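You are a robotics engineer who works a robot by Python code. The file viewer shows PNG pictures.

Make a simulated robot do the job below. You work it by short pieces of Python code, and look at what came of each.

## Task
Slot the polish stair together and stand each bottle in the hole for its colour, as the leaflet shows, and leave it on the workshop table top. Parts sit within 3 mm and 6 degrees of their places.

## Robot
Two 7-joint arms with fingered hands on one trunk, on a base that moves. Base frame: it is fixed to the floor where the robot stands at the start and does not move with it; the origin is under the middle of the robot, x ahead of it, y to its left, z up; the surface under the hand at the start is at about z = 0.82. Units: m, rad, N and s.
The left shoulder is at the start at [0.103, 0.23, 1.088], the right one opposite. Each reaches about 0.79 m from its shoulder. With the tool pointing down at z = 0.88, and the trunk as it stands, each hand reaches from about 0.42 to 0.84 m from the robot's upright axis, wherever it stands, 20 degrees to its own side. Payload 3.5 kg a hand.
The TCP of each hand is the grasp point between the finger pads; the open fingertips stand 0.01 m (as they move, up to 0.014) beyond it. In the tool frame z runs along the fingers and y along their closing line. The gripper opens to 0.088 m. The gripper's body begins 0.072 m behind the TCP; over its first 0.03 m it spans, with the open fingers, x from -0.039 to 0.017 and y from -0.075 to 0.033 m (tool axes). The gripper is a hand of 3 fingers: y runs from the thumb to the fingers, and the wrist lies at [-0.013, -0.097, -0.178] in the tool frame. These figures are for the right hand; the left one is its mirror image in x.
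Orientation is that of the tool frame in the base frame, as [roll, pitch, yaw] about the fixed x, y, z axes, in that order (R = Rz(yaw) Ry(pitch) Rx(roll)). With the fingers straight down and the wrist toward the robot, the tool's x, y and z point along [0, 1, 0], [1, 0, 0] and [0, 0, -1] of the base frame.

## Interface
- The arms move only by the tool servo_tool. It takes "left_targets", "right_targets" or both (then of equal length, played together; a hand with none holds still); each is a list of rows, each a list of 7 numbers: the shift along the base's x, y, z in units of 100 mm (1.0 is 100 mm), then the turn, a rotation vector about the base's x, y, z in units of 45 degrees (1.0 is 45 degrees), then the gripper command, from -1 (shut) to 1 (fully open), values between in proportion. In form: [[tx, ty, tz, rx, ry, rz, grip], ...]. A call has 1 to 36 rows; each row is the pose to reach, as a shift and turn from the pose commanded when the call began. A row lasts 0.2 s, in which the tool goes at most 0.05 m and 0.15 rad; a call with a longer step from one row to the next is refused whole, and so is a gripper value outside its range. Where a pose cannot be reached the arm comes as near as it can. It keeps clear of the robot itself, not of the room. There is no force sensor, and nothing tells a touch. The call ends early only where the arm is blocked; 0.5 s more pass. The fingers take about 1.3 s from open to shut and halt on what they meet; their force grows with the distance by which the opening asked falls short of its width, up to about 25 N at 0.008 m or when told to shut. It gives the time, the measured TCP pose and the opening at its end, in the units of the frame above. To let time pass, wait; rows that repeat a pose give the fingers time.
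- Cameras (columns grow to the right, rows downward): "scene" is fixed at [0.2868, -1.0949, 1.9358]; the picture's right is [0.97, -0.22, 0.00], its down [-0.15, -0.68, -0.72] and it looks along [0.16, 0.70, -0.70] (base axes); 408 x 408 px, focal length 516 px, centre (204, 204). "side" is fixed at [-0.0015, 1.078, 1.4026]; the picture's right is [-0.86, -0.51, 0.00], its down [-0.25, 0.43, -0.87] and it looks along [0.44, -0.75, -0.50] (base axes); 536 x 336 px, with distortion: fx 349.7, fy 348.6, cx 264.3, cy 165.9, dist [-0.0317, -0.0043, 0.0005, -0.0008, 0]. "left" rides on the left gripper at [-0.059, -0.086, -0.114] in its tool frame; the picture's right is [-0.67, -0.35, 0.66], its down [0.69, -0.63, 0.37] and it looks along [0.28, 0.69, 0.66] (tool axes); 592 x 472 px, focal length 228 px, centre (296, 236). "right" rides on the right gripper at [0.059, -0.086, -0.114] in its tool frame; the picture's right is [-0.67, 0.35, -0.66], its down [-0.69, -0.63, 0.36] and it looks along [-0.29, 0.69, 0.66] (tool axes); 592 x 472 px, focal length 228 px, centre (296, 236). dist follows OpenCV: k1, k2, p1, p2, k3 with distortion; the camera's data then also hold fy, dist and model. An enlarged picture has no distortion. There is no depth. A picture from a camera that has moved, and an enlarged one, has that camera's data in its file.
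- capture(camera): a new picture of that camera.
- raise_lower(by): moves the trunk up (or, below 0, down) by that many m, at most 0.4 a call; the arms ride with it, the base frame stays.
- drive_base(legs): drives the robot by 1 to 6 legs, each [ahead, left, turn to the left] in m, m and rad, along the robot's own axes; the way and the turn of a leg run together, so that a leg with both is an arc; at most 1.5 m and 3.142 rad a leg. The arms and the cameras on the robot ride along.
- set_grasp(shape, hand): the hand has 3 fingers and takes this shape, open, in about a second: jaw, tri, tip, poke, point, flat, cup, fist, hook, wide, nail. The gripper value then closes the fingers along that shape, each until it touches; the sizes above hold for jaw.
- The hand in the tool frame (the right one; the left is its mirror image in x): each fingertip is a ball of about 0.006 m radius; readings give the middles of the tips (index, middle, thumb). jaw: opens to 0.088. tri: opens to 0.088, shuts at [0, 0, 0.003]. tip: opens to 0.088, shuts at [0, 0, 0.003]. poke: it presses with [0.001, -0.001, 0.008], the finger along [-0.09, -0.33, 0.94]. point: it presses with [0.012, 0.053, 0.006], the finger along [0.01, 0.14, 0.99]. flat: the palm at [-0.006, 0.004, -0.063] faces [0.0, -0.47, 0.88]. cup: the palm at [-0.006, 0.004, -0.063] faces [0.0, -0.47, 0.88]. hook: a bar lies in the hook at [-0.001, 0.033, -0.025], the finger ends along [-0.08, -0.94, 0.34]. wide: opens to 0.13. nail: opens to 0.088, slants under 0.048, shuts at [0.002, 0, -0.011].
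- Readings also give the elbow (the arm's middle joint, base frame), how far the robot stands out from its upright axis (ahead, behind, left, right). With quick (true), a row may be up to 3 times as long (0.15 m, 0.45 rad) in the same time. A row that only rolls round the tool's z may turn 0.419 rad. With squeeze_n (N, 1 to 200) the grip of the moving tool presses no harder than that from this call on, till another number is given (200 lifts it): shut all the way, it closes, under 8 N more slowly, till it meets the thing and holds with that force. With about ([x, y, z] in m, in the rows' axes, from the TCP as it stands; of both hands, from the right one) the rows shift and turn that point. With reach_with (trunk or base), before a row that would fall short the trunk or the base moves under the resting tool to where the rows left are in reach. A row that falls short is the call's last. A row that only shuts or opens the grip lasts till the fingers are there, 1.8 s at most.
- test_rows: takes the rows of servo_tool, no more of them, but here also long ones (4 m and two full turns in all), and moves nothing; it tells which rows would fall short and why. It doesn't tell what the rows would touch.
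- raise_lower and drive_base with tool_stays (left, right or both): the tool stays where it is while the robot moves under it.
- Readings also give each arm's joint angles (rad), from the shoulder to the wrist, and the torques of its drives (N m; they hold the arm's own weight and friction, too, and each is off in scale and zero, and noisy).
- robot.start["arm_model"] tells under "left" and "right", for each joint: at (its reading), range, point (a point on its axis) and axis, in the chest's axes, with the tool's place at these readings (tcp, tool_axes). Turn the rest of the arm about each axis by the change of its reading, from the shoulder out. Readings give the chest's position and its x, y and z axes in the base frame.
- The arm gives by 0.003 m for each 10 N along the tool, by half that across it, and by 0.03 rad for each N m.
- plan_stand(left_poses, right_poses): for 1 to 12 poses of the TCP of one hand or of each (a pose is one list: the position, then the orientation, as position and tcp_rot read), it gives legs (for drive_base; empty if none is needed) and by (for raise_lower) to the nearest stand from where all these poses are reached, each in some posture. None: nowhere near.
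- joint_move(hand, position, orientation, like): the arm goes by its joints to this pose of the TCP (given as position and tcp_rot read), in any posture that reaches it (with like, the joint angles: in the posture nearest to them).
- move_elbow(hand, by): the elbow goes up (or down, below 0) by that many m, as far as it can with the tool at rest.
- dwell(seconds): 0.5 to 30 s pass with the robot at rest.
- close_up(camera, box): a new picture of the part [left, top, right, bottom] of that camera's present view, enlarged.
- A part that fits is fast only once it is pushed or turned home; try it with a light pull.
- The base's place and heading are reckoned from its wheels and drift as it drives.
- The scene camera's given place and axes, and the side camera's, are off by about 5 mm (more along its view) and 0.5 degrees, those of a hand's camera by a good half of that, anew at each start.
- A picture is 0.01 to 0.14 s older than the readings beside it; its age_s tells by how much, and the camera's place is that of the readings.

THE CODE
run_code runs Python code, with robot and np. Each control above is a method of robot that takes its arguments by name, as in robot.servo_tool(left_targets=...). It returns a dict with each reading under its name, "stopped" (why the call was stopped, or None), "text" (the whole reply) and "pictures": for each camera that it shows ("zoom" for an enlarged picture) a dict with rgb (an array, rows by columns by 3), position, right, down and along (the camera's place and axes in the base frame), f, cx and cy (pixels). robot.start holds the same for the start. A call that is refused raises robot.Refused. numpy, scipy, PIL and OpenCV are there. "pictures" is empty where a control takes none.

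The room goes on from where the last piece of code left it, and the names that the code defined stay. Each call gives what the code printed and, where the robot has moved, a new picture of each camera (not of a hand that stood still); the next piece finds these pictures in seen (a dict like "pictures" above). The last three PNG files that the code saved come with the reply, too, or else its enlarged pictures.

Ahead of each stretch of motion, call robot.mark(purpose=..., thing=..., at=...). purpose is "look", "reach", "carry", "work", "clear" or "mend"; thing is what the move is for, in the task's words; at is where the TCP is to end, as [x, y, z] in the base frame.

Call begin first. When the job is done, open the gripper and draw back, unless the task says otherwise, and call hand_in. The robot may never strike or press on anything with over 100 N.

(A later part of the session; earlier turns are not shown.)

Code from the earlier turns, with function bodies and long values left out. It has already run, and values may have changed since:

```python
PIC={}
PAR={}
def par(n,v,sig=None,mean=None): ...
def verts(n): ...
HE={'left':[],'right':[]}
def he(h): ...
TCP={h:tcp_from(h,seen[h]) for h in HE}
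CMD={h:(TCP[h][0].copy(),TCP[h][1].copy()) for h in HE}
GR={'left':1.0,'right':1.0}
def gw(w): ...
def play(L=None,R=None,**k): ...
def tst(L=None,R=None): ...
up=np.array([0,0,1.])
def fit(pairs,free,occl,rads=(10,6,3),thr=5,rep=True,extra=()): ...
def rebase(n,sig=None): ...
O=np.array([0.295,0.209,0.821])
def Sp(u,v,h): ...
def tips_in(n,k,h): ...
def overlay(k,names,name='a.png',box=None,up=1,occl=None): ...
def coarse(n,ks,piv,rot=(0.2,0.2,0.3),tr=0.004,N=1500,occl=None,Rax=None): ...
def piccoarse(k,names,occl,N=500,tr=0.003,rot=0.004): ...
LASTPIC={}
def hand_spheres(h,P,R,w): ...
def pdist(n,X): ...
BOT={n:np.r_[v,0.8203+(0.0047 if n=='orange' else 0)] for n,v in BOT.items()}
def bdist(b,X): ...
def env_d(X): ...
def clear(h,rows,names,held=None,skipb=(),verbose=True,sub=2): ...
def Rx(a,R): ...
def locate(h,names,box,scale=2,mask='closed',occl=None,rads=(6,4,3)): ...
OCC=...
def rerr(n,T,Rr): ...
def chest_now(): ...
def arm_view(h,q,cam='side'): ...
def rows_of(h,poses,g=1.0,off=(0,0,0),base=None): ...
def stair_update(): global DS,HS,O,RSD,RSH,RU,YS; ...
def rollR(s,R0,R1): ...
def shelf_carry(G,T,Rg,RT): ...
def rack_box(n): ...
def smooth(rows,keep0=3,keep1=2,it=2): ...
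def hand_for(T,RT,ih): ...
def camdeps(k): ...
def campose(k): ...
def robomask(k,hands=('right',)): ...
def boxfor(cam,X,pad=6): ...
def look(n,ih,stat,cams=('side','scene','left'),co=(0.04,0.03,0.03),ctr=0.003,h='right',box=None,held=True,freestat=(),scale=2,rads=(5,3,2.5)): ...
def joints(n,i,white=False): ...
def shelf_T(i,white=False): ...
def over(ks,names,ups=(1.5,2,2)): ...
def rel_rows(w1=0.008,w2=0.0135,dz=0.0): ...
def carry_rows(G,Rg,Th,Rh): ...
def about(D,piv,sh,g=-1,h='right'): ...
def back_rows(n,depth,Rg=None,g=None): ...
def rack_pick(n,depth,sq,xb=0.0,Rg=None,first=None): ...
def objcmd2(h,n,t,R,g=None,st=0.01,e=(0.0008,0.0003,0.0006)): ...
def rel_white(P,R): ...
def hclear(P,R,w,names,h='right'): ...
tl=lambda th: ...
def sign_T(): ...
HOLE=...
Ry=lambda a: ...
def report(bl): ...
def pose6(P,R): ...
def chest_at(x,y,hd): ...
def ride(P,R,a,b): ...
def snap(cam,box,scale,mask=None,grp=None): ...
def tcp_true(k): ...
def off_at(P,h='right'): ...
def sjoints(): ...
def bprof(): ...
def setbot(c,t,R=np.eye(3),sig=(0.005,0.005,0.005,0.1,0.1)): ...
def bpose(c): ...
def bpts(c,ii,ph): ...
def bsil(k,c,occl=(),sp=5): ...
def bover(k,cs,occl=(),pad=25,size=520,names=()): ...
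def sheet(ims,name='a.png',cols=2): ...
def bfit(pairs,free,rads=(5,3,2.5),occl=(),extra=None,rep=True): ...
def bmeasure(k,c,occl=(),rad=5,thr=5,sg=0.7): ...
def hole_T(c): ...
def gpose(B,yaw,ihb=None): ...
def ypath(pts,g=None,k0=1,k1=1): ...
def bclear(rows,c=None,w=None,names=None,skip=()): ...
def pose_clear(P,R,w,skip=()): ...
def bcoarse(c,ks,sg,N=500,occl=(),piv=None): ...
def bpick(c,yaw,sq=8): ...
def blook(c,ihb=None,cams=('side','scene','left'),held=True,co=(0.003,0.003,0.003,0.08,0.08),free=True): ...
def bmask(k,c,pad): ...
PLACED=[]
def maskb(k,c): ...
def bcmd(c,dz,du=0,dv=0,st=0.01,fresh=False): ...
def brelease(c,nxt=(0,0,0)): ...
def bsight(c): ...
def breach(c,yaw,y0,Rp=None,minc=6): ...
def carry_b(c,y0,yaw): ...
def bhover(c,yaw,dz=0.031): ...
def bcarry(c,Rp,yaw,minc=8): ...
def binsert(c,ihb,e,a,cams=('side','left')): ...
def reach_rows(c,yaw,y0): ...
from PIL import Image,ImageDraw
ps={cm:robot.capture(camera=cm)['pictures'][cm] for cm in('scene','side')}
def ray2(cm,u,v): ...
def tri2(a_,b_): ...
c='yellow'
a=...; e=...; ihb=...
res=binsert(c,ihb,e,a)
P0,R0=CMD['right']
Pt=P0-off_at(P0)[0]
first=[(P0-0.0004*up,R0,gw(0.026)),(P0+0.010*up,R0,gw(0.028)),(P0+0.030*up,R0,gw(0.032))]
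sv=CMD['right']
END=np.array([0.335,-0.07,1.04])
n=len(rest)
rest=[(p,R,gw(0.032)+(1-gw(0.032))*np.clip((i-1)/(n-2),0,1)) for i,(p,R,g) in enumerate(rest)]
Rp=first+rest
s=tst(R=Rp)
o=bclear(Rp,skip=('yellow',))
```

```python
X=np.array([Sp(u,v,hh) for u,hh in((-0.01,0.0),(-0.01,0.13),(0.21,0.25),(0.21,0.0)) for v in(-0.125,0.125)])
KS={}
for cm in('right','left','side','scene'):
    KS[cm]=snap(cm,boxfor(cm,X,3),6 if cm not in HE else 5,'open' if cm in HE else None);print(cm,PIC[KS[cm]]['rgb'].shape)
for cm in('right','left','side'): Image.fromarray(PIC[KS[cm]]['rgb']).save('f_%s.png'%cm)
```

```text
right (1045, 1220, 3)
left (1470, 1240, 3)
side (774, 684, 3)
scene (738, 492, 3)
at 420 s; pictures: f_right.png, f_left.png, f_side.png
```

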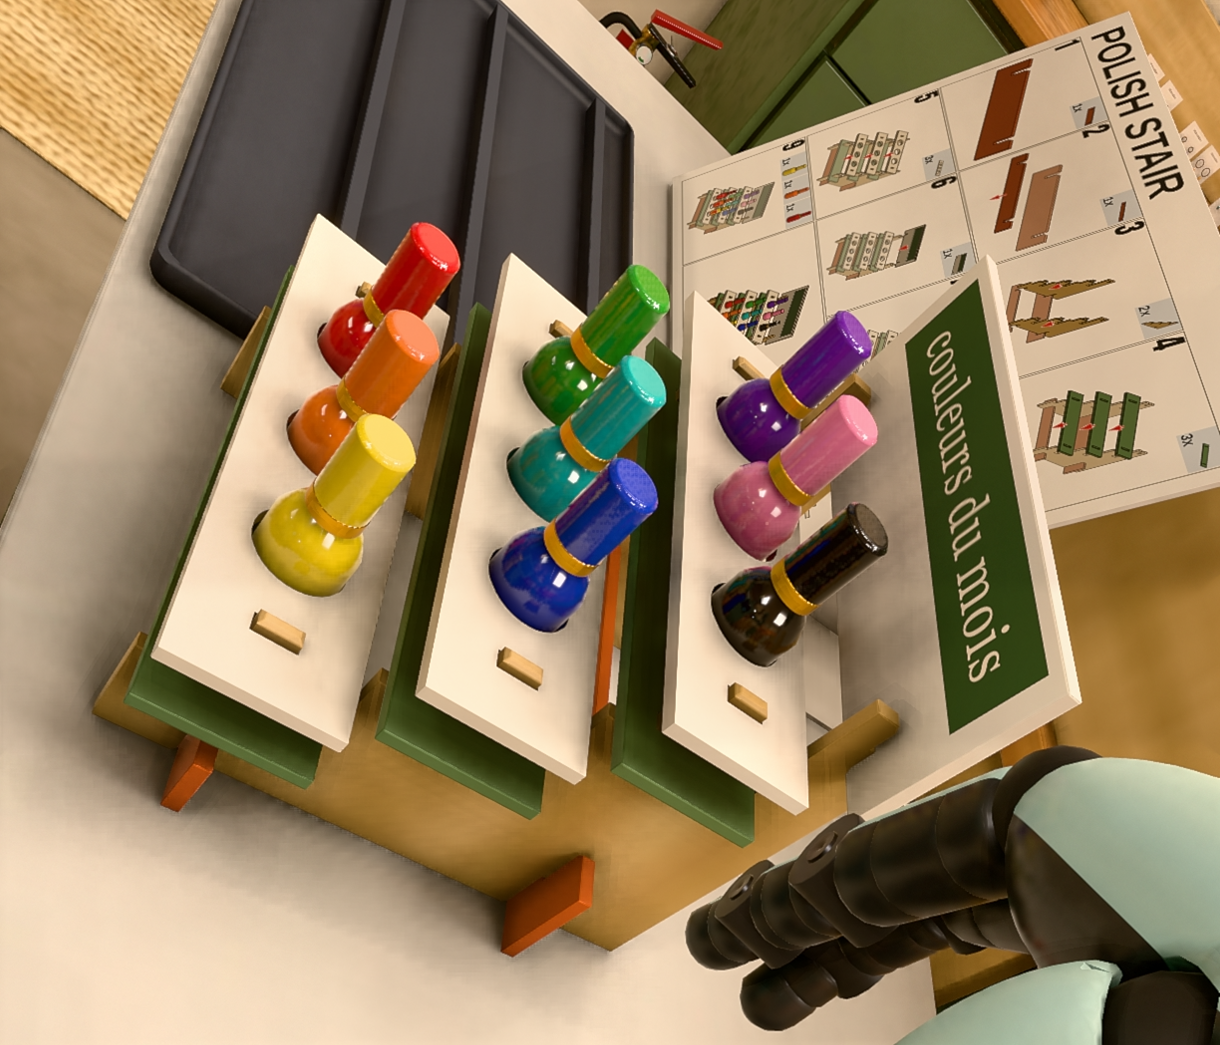

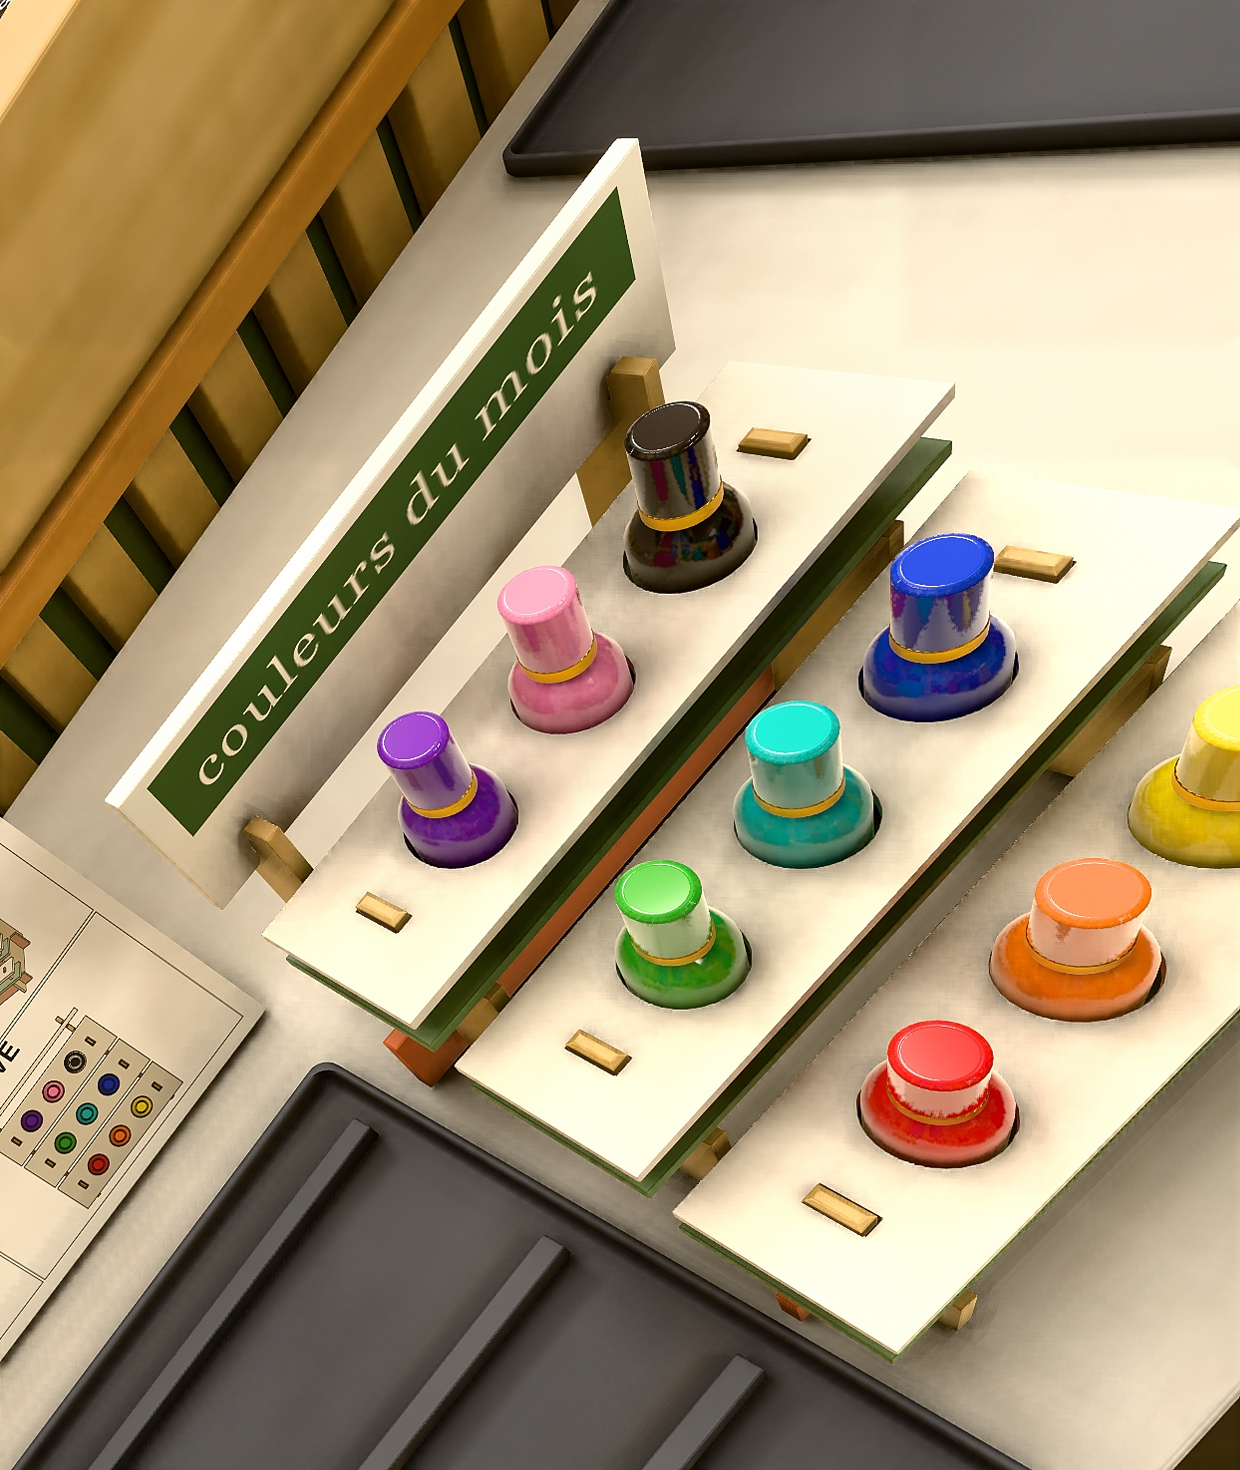

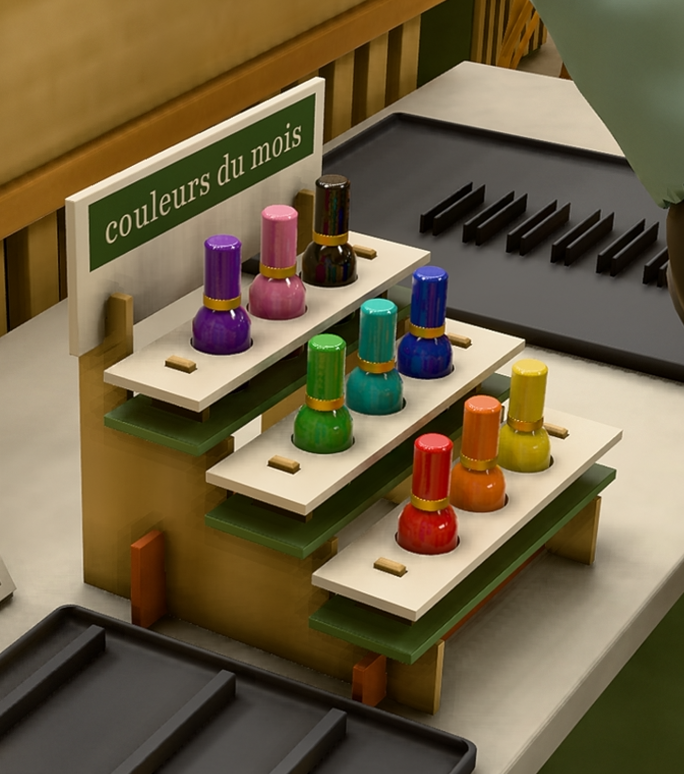

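```python
import copy
ks=list(KS.values())
for cm,kk in KS.items():
    robomask(kk,[x for x in HE if x!=cm])
    if cm not in HE: par('pic_'+kk,np.zeros(6),[0.0003]*3+[0.00001]*3)
ALLB=list(HOLE)
for b in ALLB: setbot(b,hole_T(b),np.eye(3),(0.01,0.01,0.004,0.2,0.2))
BASEM={kk:PIC[kk]['mask'].copy() for kk in ks}
def allm(kk,skip=None):
    m=BASEM[kk].copy()
    for b in ALLB:
        if b!=skip and (skip is None or np.linalg.norm(hole_T(b)-CP[kk])<np.linalg.norm(hole_T(skip)-CP[kk])): m|=bmask(kk,b,4)
    return m
CP={KS[cm]:(np.array(ps[cm]['position']) if cm not in HE else TCP[cm][0]+TCP[cm][1]@he(cm)[0]) for cm in KS}
for kk in ks: PIC[kk]['mask']=allm(kk)
stat=[n for n in OCC if n not in('R1','R2','G1')]
for cm in('right','left'):
    kk=KS[cm];PAR['pic_'+kk]=PAR['pic_'+LASTPIC[cm]]*0.7
    piccoarse(kk,stat,OCC,tr=0.003,rot=0.004,N=500);fit([(kk,s) for s in stat],['pic_'+kk],OCC,(7,5,3),rep=False);PIC[kk]['mask']=allm(kk);print(cm,(PAR['pic_'+kk]*1000).round(1))
for s in OCC: rebase(s,[0.002,0.002,0.002,0.015,0.015,0.015])
bl,C=fit([(kk,s) for kk in ks for s in OCC],['o_'+s for s in OCC]+['pic_'+kk for kk in ks],OCC,(6,4,3),rep=False)
print(' '.join('%s:%s %d %.2f %.2f;'%(b['tag'][0][:2],b['tag'][1],len(b['q']),np.median(np.abs(b['f']()*b['sg'])),(np.abs(b['f']()*b['sg'])<1.2).mean()) for b in bl))
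for s in OCC: print(s,(PAR['o_'+s][:3]*1000).round(1),np.degrees(PAR['o_'+s][3:]).round(1))
stair_update()
for i in range(3):
    print('G%d'%(i+1));joints('G%d'%(i+1),i);print('W%d'%(i+1));joints('W%d'%(i+1),i,True)
print('SG');sjoints()
for n in('R1','R2','SL','SR'):
    V=(verts(n)-O)@YS*1000;print(n,V.min(0).round(1),V.max(0).round(1))
overlay(KS['right'],OCC,'o_r.png');overlay(KS['side'],OCC,'o_s.png',up=1.5);overlay(KS['scene'],OCC,'o_c.png',up=1.5)
```

```text
right [-2.2  1.1 -0.5  0.8  2.2  1.4]
left [-1.6 -1.   1.7  0.1  2.   0.3]
ri:SR 100 0.42 0.96; ri:SL 42 0.44 0.90; ri:R1 18 0.32 1.00; ri:R2 54 0.36 0.98; ri:G3 72 0.19 0.97; ri:G2 96 0.18 0.99; ri:G1 99 0.64 0.80; ri:W3 98 0.25 1.00; ri:W2 120 0.09 1.00; ri:W1 137 0.23 0.99; ri:SG 104 0.27 0.99; le:SR 43 0.38 0.95; le:SL 47 0.43 0.89; le:R1 7 0.45 0.86; le:R2 33 0.09 0.94; le:G3 94 0.16 0.87; le:G2 97 0.14 0.87; le:G1 83 0.49 0.77; le:W3 140 0.08 0.97; le:W2 158 0.18 0.98; le:W1 153 0.27 0.97; le:SG 141 0.24 0.98; si:SR 21 0.16 0.90; si:SL 68 0.16 0.99; si:R1 24 0.16 0.96; si:R2 20 0.24 0.95; si:G3 48 0.20 1.00; si:G2 50 0.20 1.00; si:G1 75 0.23 0.93; si:W3 52 0.16 1.00; si:W2 62 0.18 1.00; si:W1 70 0.17 0.99; si:SG 88 0.22 1.00; sc:SR 76 0.24 0.95; sc:SL 35 0.29 0.94; sc:R2 23 0.26 0.91; sc:G3 48 0.43 1.00; sc:G2 40 0.47 1.00; sc:W3 89 0.20 0.99; sc:W2 34 0.28 1.00; sc:SG 92 0.34 0.80;
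SR [-0.1 -0.3  0.1] [0.1 0.  0.1]
SL [ 0.  -0.4 -0.2] [-0.  -0.   0.1]
R1 [-0.2 -0.4 -0.1] [ 0.  -0.1  0.2]
R2 [ 0.9 -1.5  0.5] [-0.6 -0.7 -0.1]
G3 [-0.2 -0.1 -0. ] [0.  0.3 0.1]
G2 [-0.  -0.3 -0.1] [-0.1 -0.1 -0. ]
G1 [ 0.6 -0.4 -0.3] [-0.2 -0.3 -0.2]
W3 [-0.3  0.6  0.3] [ 0.  -0.   0.1]
W2 [-0.3  0.5  0.2] [ 0.1 -0.   0.1]
W1 [-0.3  0.4  0.1] [0.1 0.3 0. ]
SG [-0.4  0.6  0.3] [-0. -0.  0.]
O [0.299  0.2159 0.8204] -5.195427245534841 span 0.1699886587859976
G1
  SL mortise du 0.95 dv -0.13 above seat -0.52
  SR mortise du 0.26 dv 0.00 above seat -0.07
  rot [-0.2  -0.35 -0.25]
W1
  SL mortise du -0.52 dv -0.38 above seat -0.22
  SR mortise du -0.48 dv -0.27 above seat -0.44
  rot [0.02 0.51 0.  ]
G2
  SL mortise du 0.35 dv 0.06 above seat 0.04
  SR mortise du 0.29 dv 0.08 above seat -0.04
  rot [-0.01  0.27 -0.03]
W2
  SL mortise du -0.28 dv 0.08 above seat -0.05
  SR mortise du -0.12 dv 0.07 above seat -0.12
  rot [-0.01  0.36  0.05]
G3
  SL mortise du 0.22 dv 0.25 above seat 0.03
  SR mortise du 0.07 dv 0.15 above seat 0.13
  rot [-0.05  0.19 -0.05]
W3
  SL mortise du -0.40 dv 0.23 above seat 0.05
  SR mortise du -0.13 dv 0.10 above seat 0.07
  rot [-0.02  0.24  0.1 ]
SG
  SL du 0.43 dv 0.01 above seat -0.82
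  SR du 0.39 dv -0.18 above seat -0.58
  rot [-0.08 -0.08  0.01]
R1 [  26.4 -110.2   -0.1] [ 33.1 109.9  28.1]
R2 [ 156.5 -109.6   -0.4] [163.5 110.5  49.8]
SL [-0.2 81.6 -0.2] [210.1  88.6 169.8]
SR [ -0.3 -88.5  -0.3] [210.2 -81.3 169.8]
at 420 s; pictures: o_r.png, o_s.png, o_c.png
```

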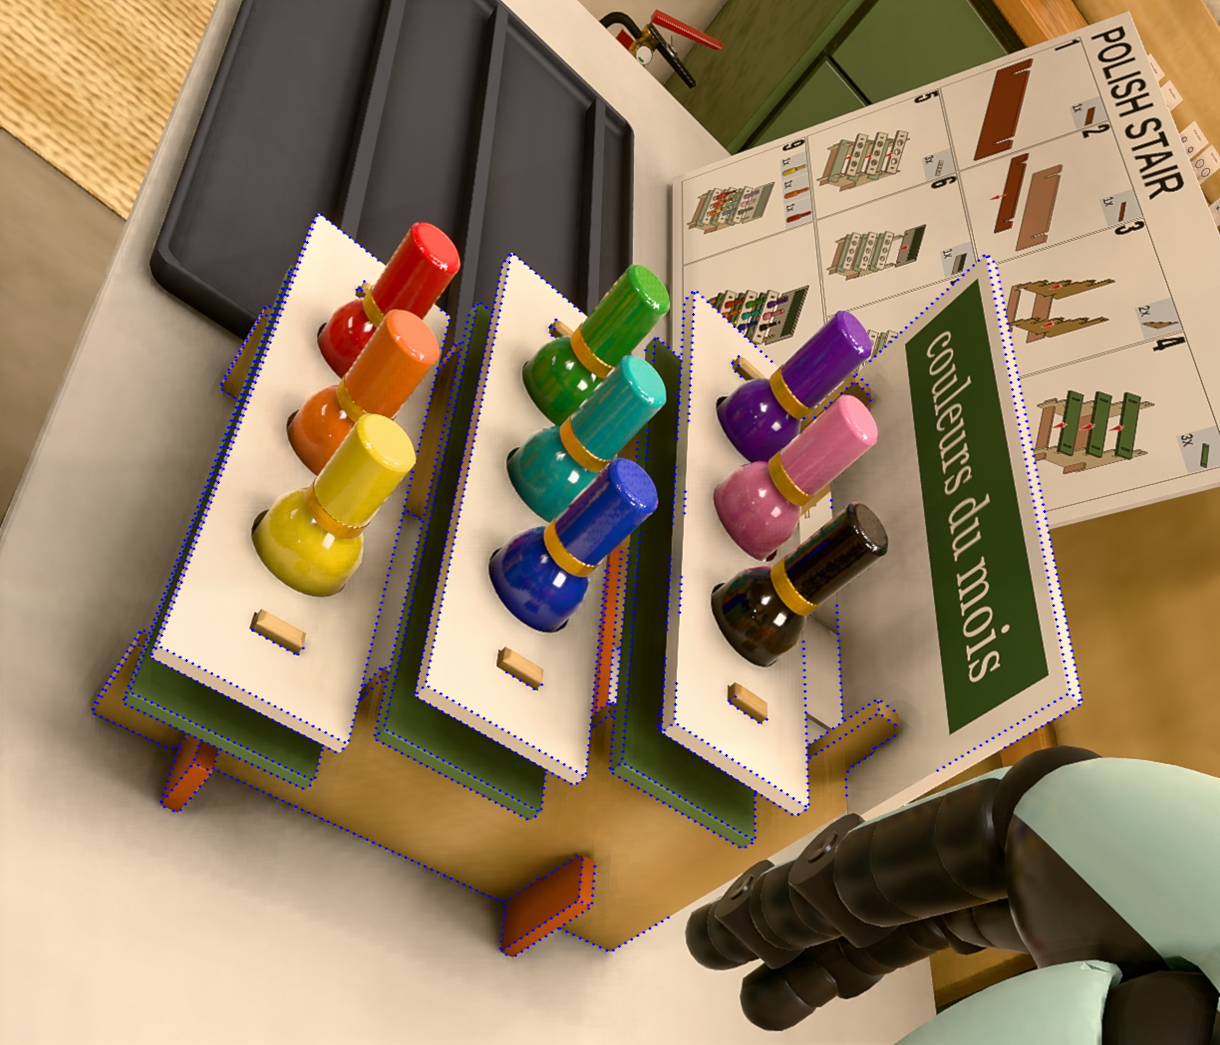

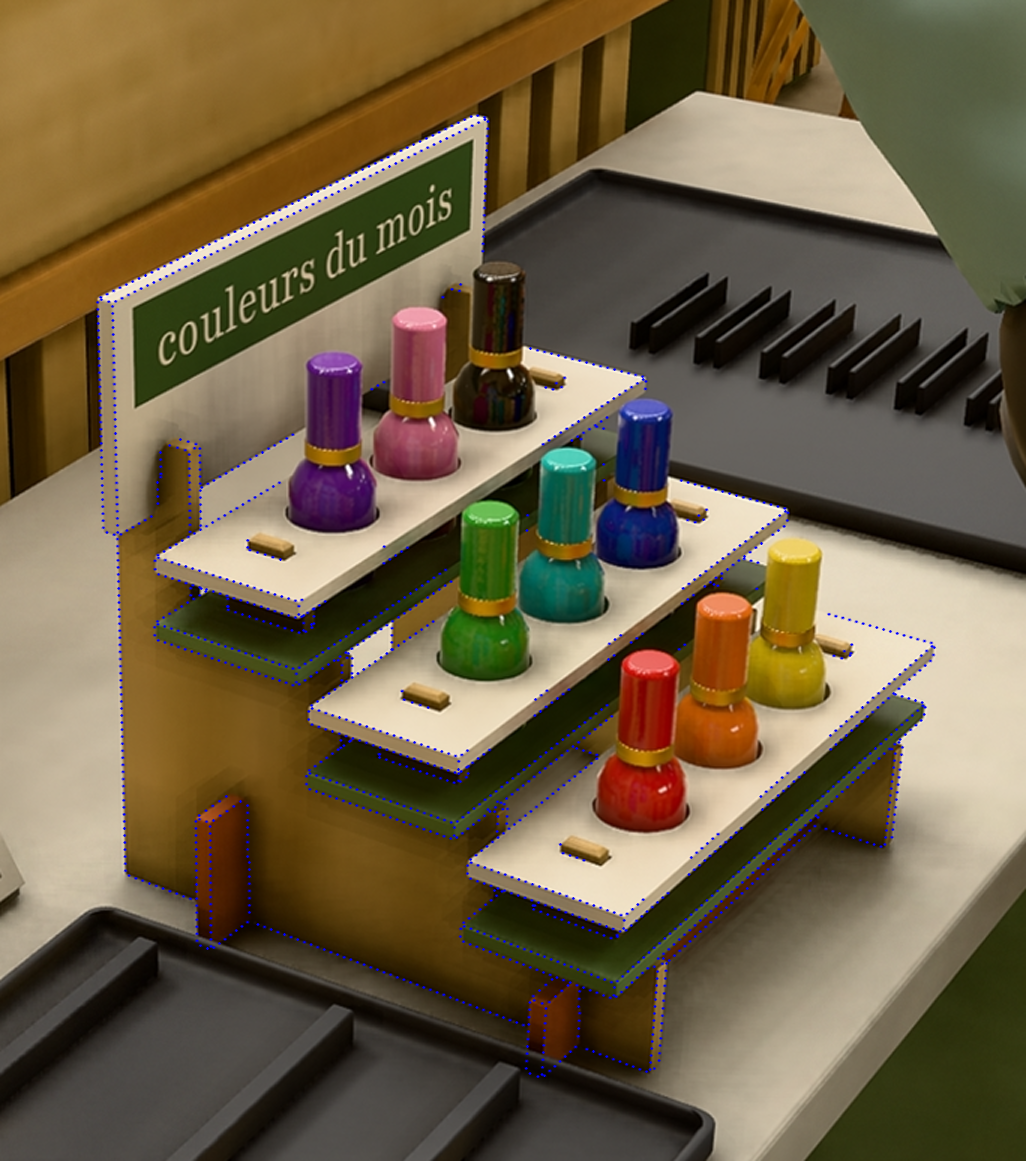

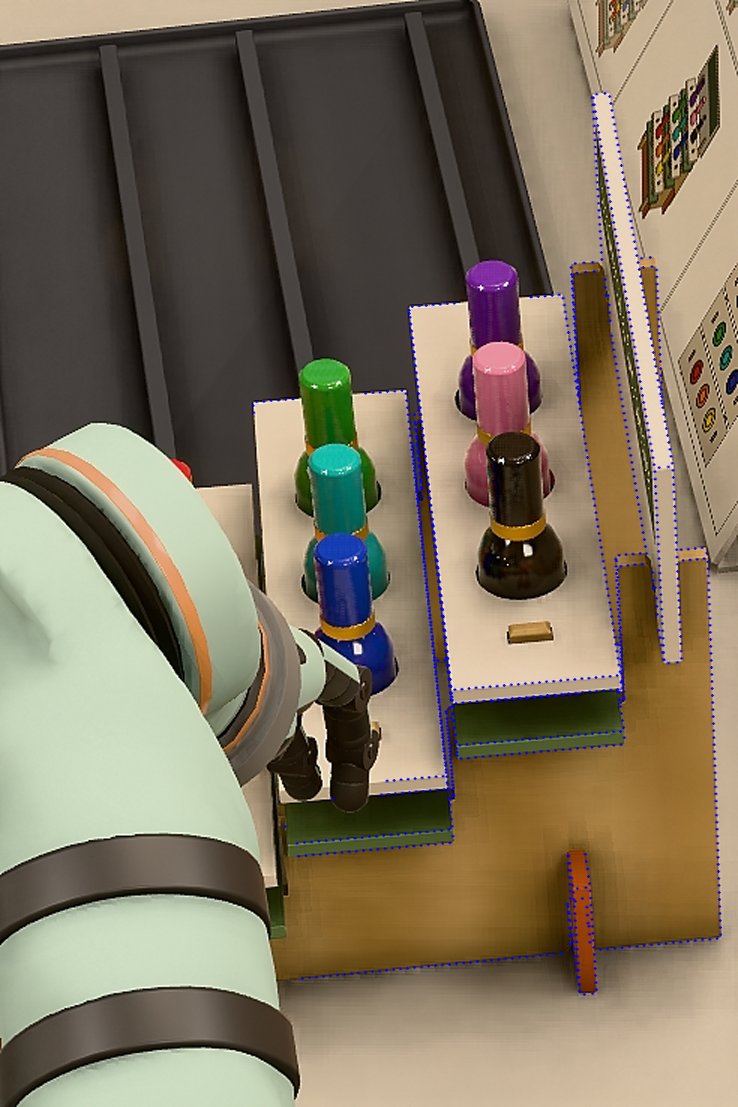

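```python
for b in ALLB: setbot(b,hole_T(b),np.eye(3),(0.01,0.01,0.004,0.2,0.2))
for b in ALLB:
    for kk in ks: PIC[kk]['mask']=allm(kk,b)
    bfit([(kk,b) for kk in ks],['b_'+b],rads=(6,4,3),occl=OCC,rep=False)
    t,R=bpose(b);print('%-7s'%b,HOLE[b],'offset mm',(YS.T@(t-hole_T(b))*1000).round(1),'lean deg',np.degrees(YS.T@R[:,2])[:2].round(1))
print(TCP['left'][0],TCP['right'][0],GR)
```

```text
black   (2, -0.05) offset mm [-0.3 -0.7  0.3] lean deg [ 0.1 -0.1]
pink    (2, 0) offset mm [-0.6  0.1  0.5] lean deg [-0.1  0.4]
purple  (2, 0.05) offset mm [ 0.3 -0.3  0.2] lean deg [ 0.3 -0.4]
blue    (1, -0.05) offset mm [-0.2  0.1  0.3] lean deg [ 0.2 -0.1]
teal    (1, 0) offset mm [-0.3  1.   0.4] lean deg [ 0.8 -0.5]
green   (1, 0.05) offset mm [-0.8  0.9  0.2] lean deg [ 0.4 -0.5]
yellow  (0, -0.05) offset mm [0.3 0.  0.2] lean deg [0.6 0.3]
orange  (0, 0) offset mm [ 0.2 -0.5  0.5] lean deg [0.1 0.8]
red     (0, 0.05) offset mm [-0.1  0.6  0.4] lean deg [ 0.4 -0.8]
[0.386  0.4064 1.2114] [ 0.334  -0.0685  1.0375] {'left': np.float64(0.9772727272727273), 'right': 1.0}
at 420 s; pictures: none, as the robot has not moved
```

Request:
hand_in()

```text
Handed in.
```

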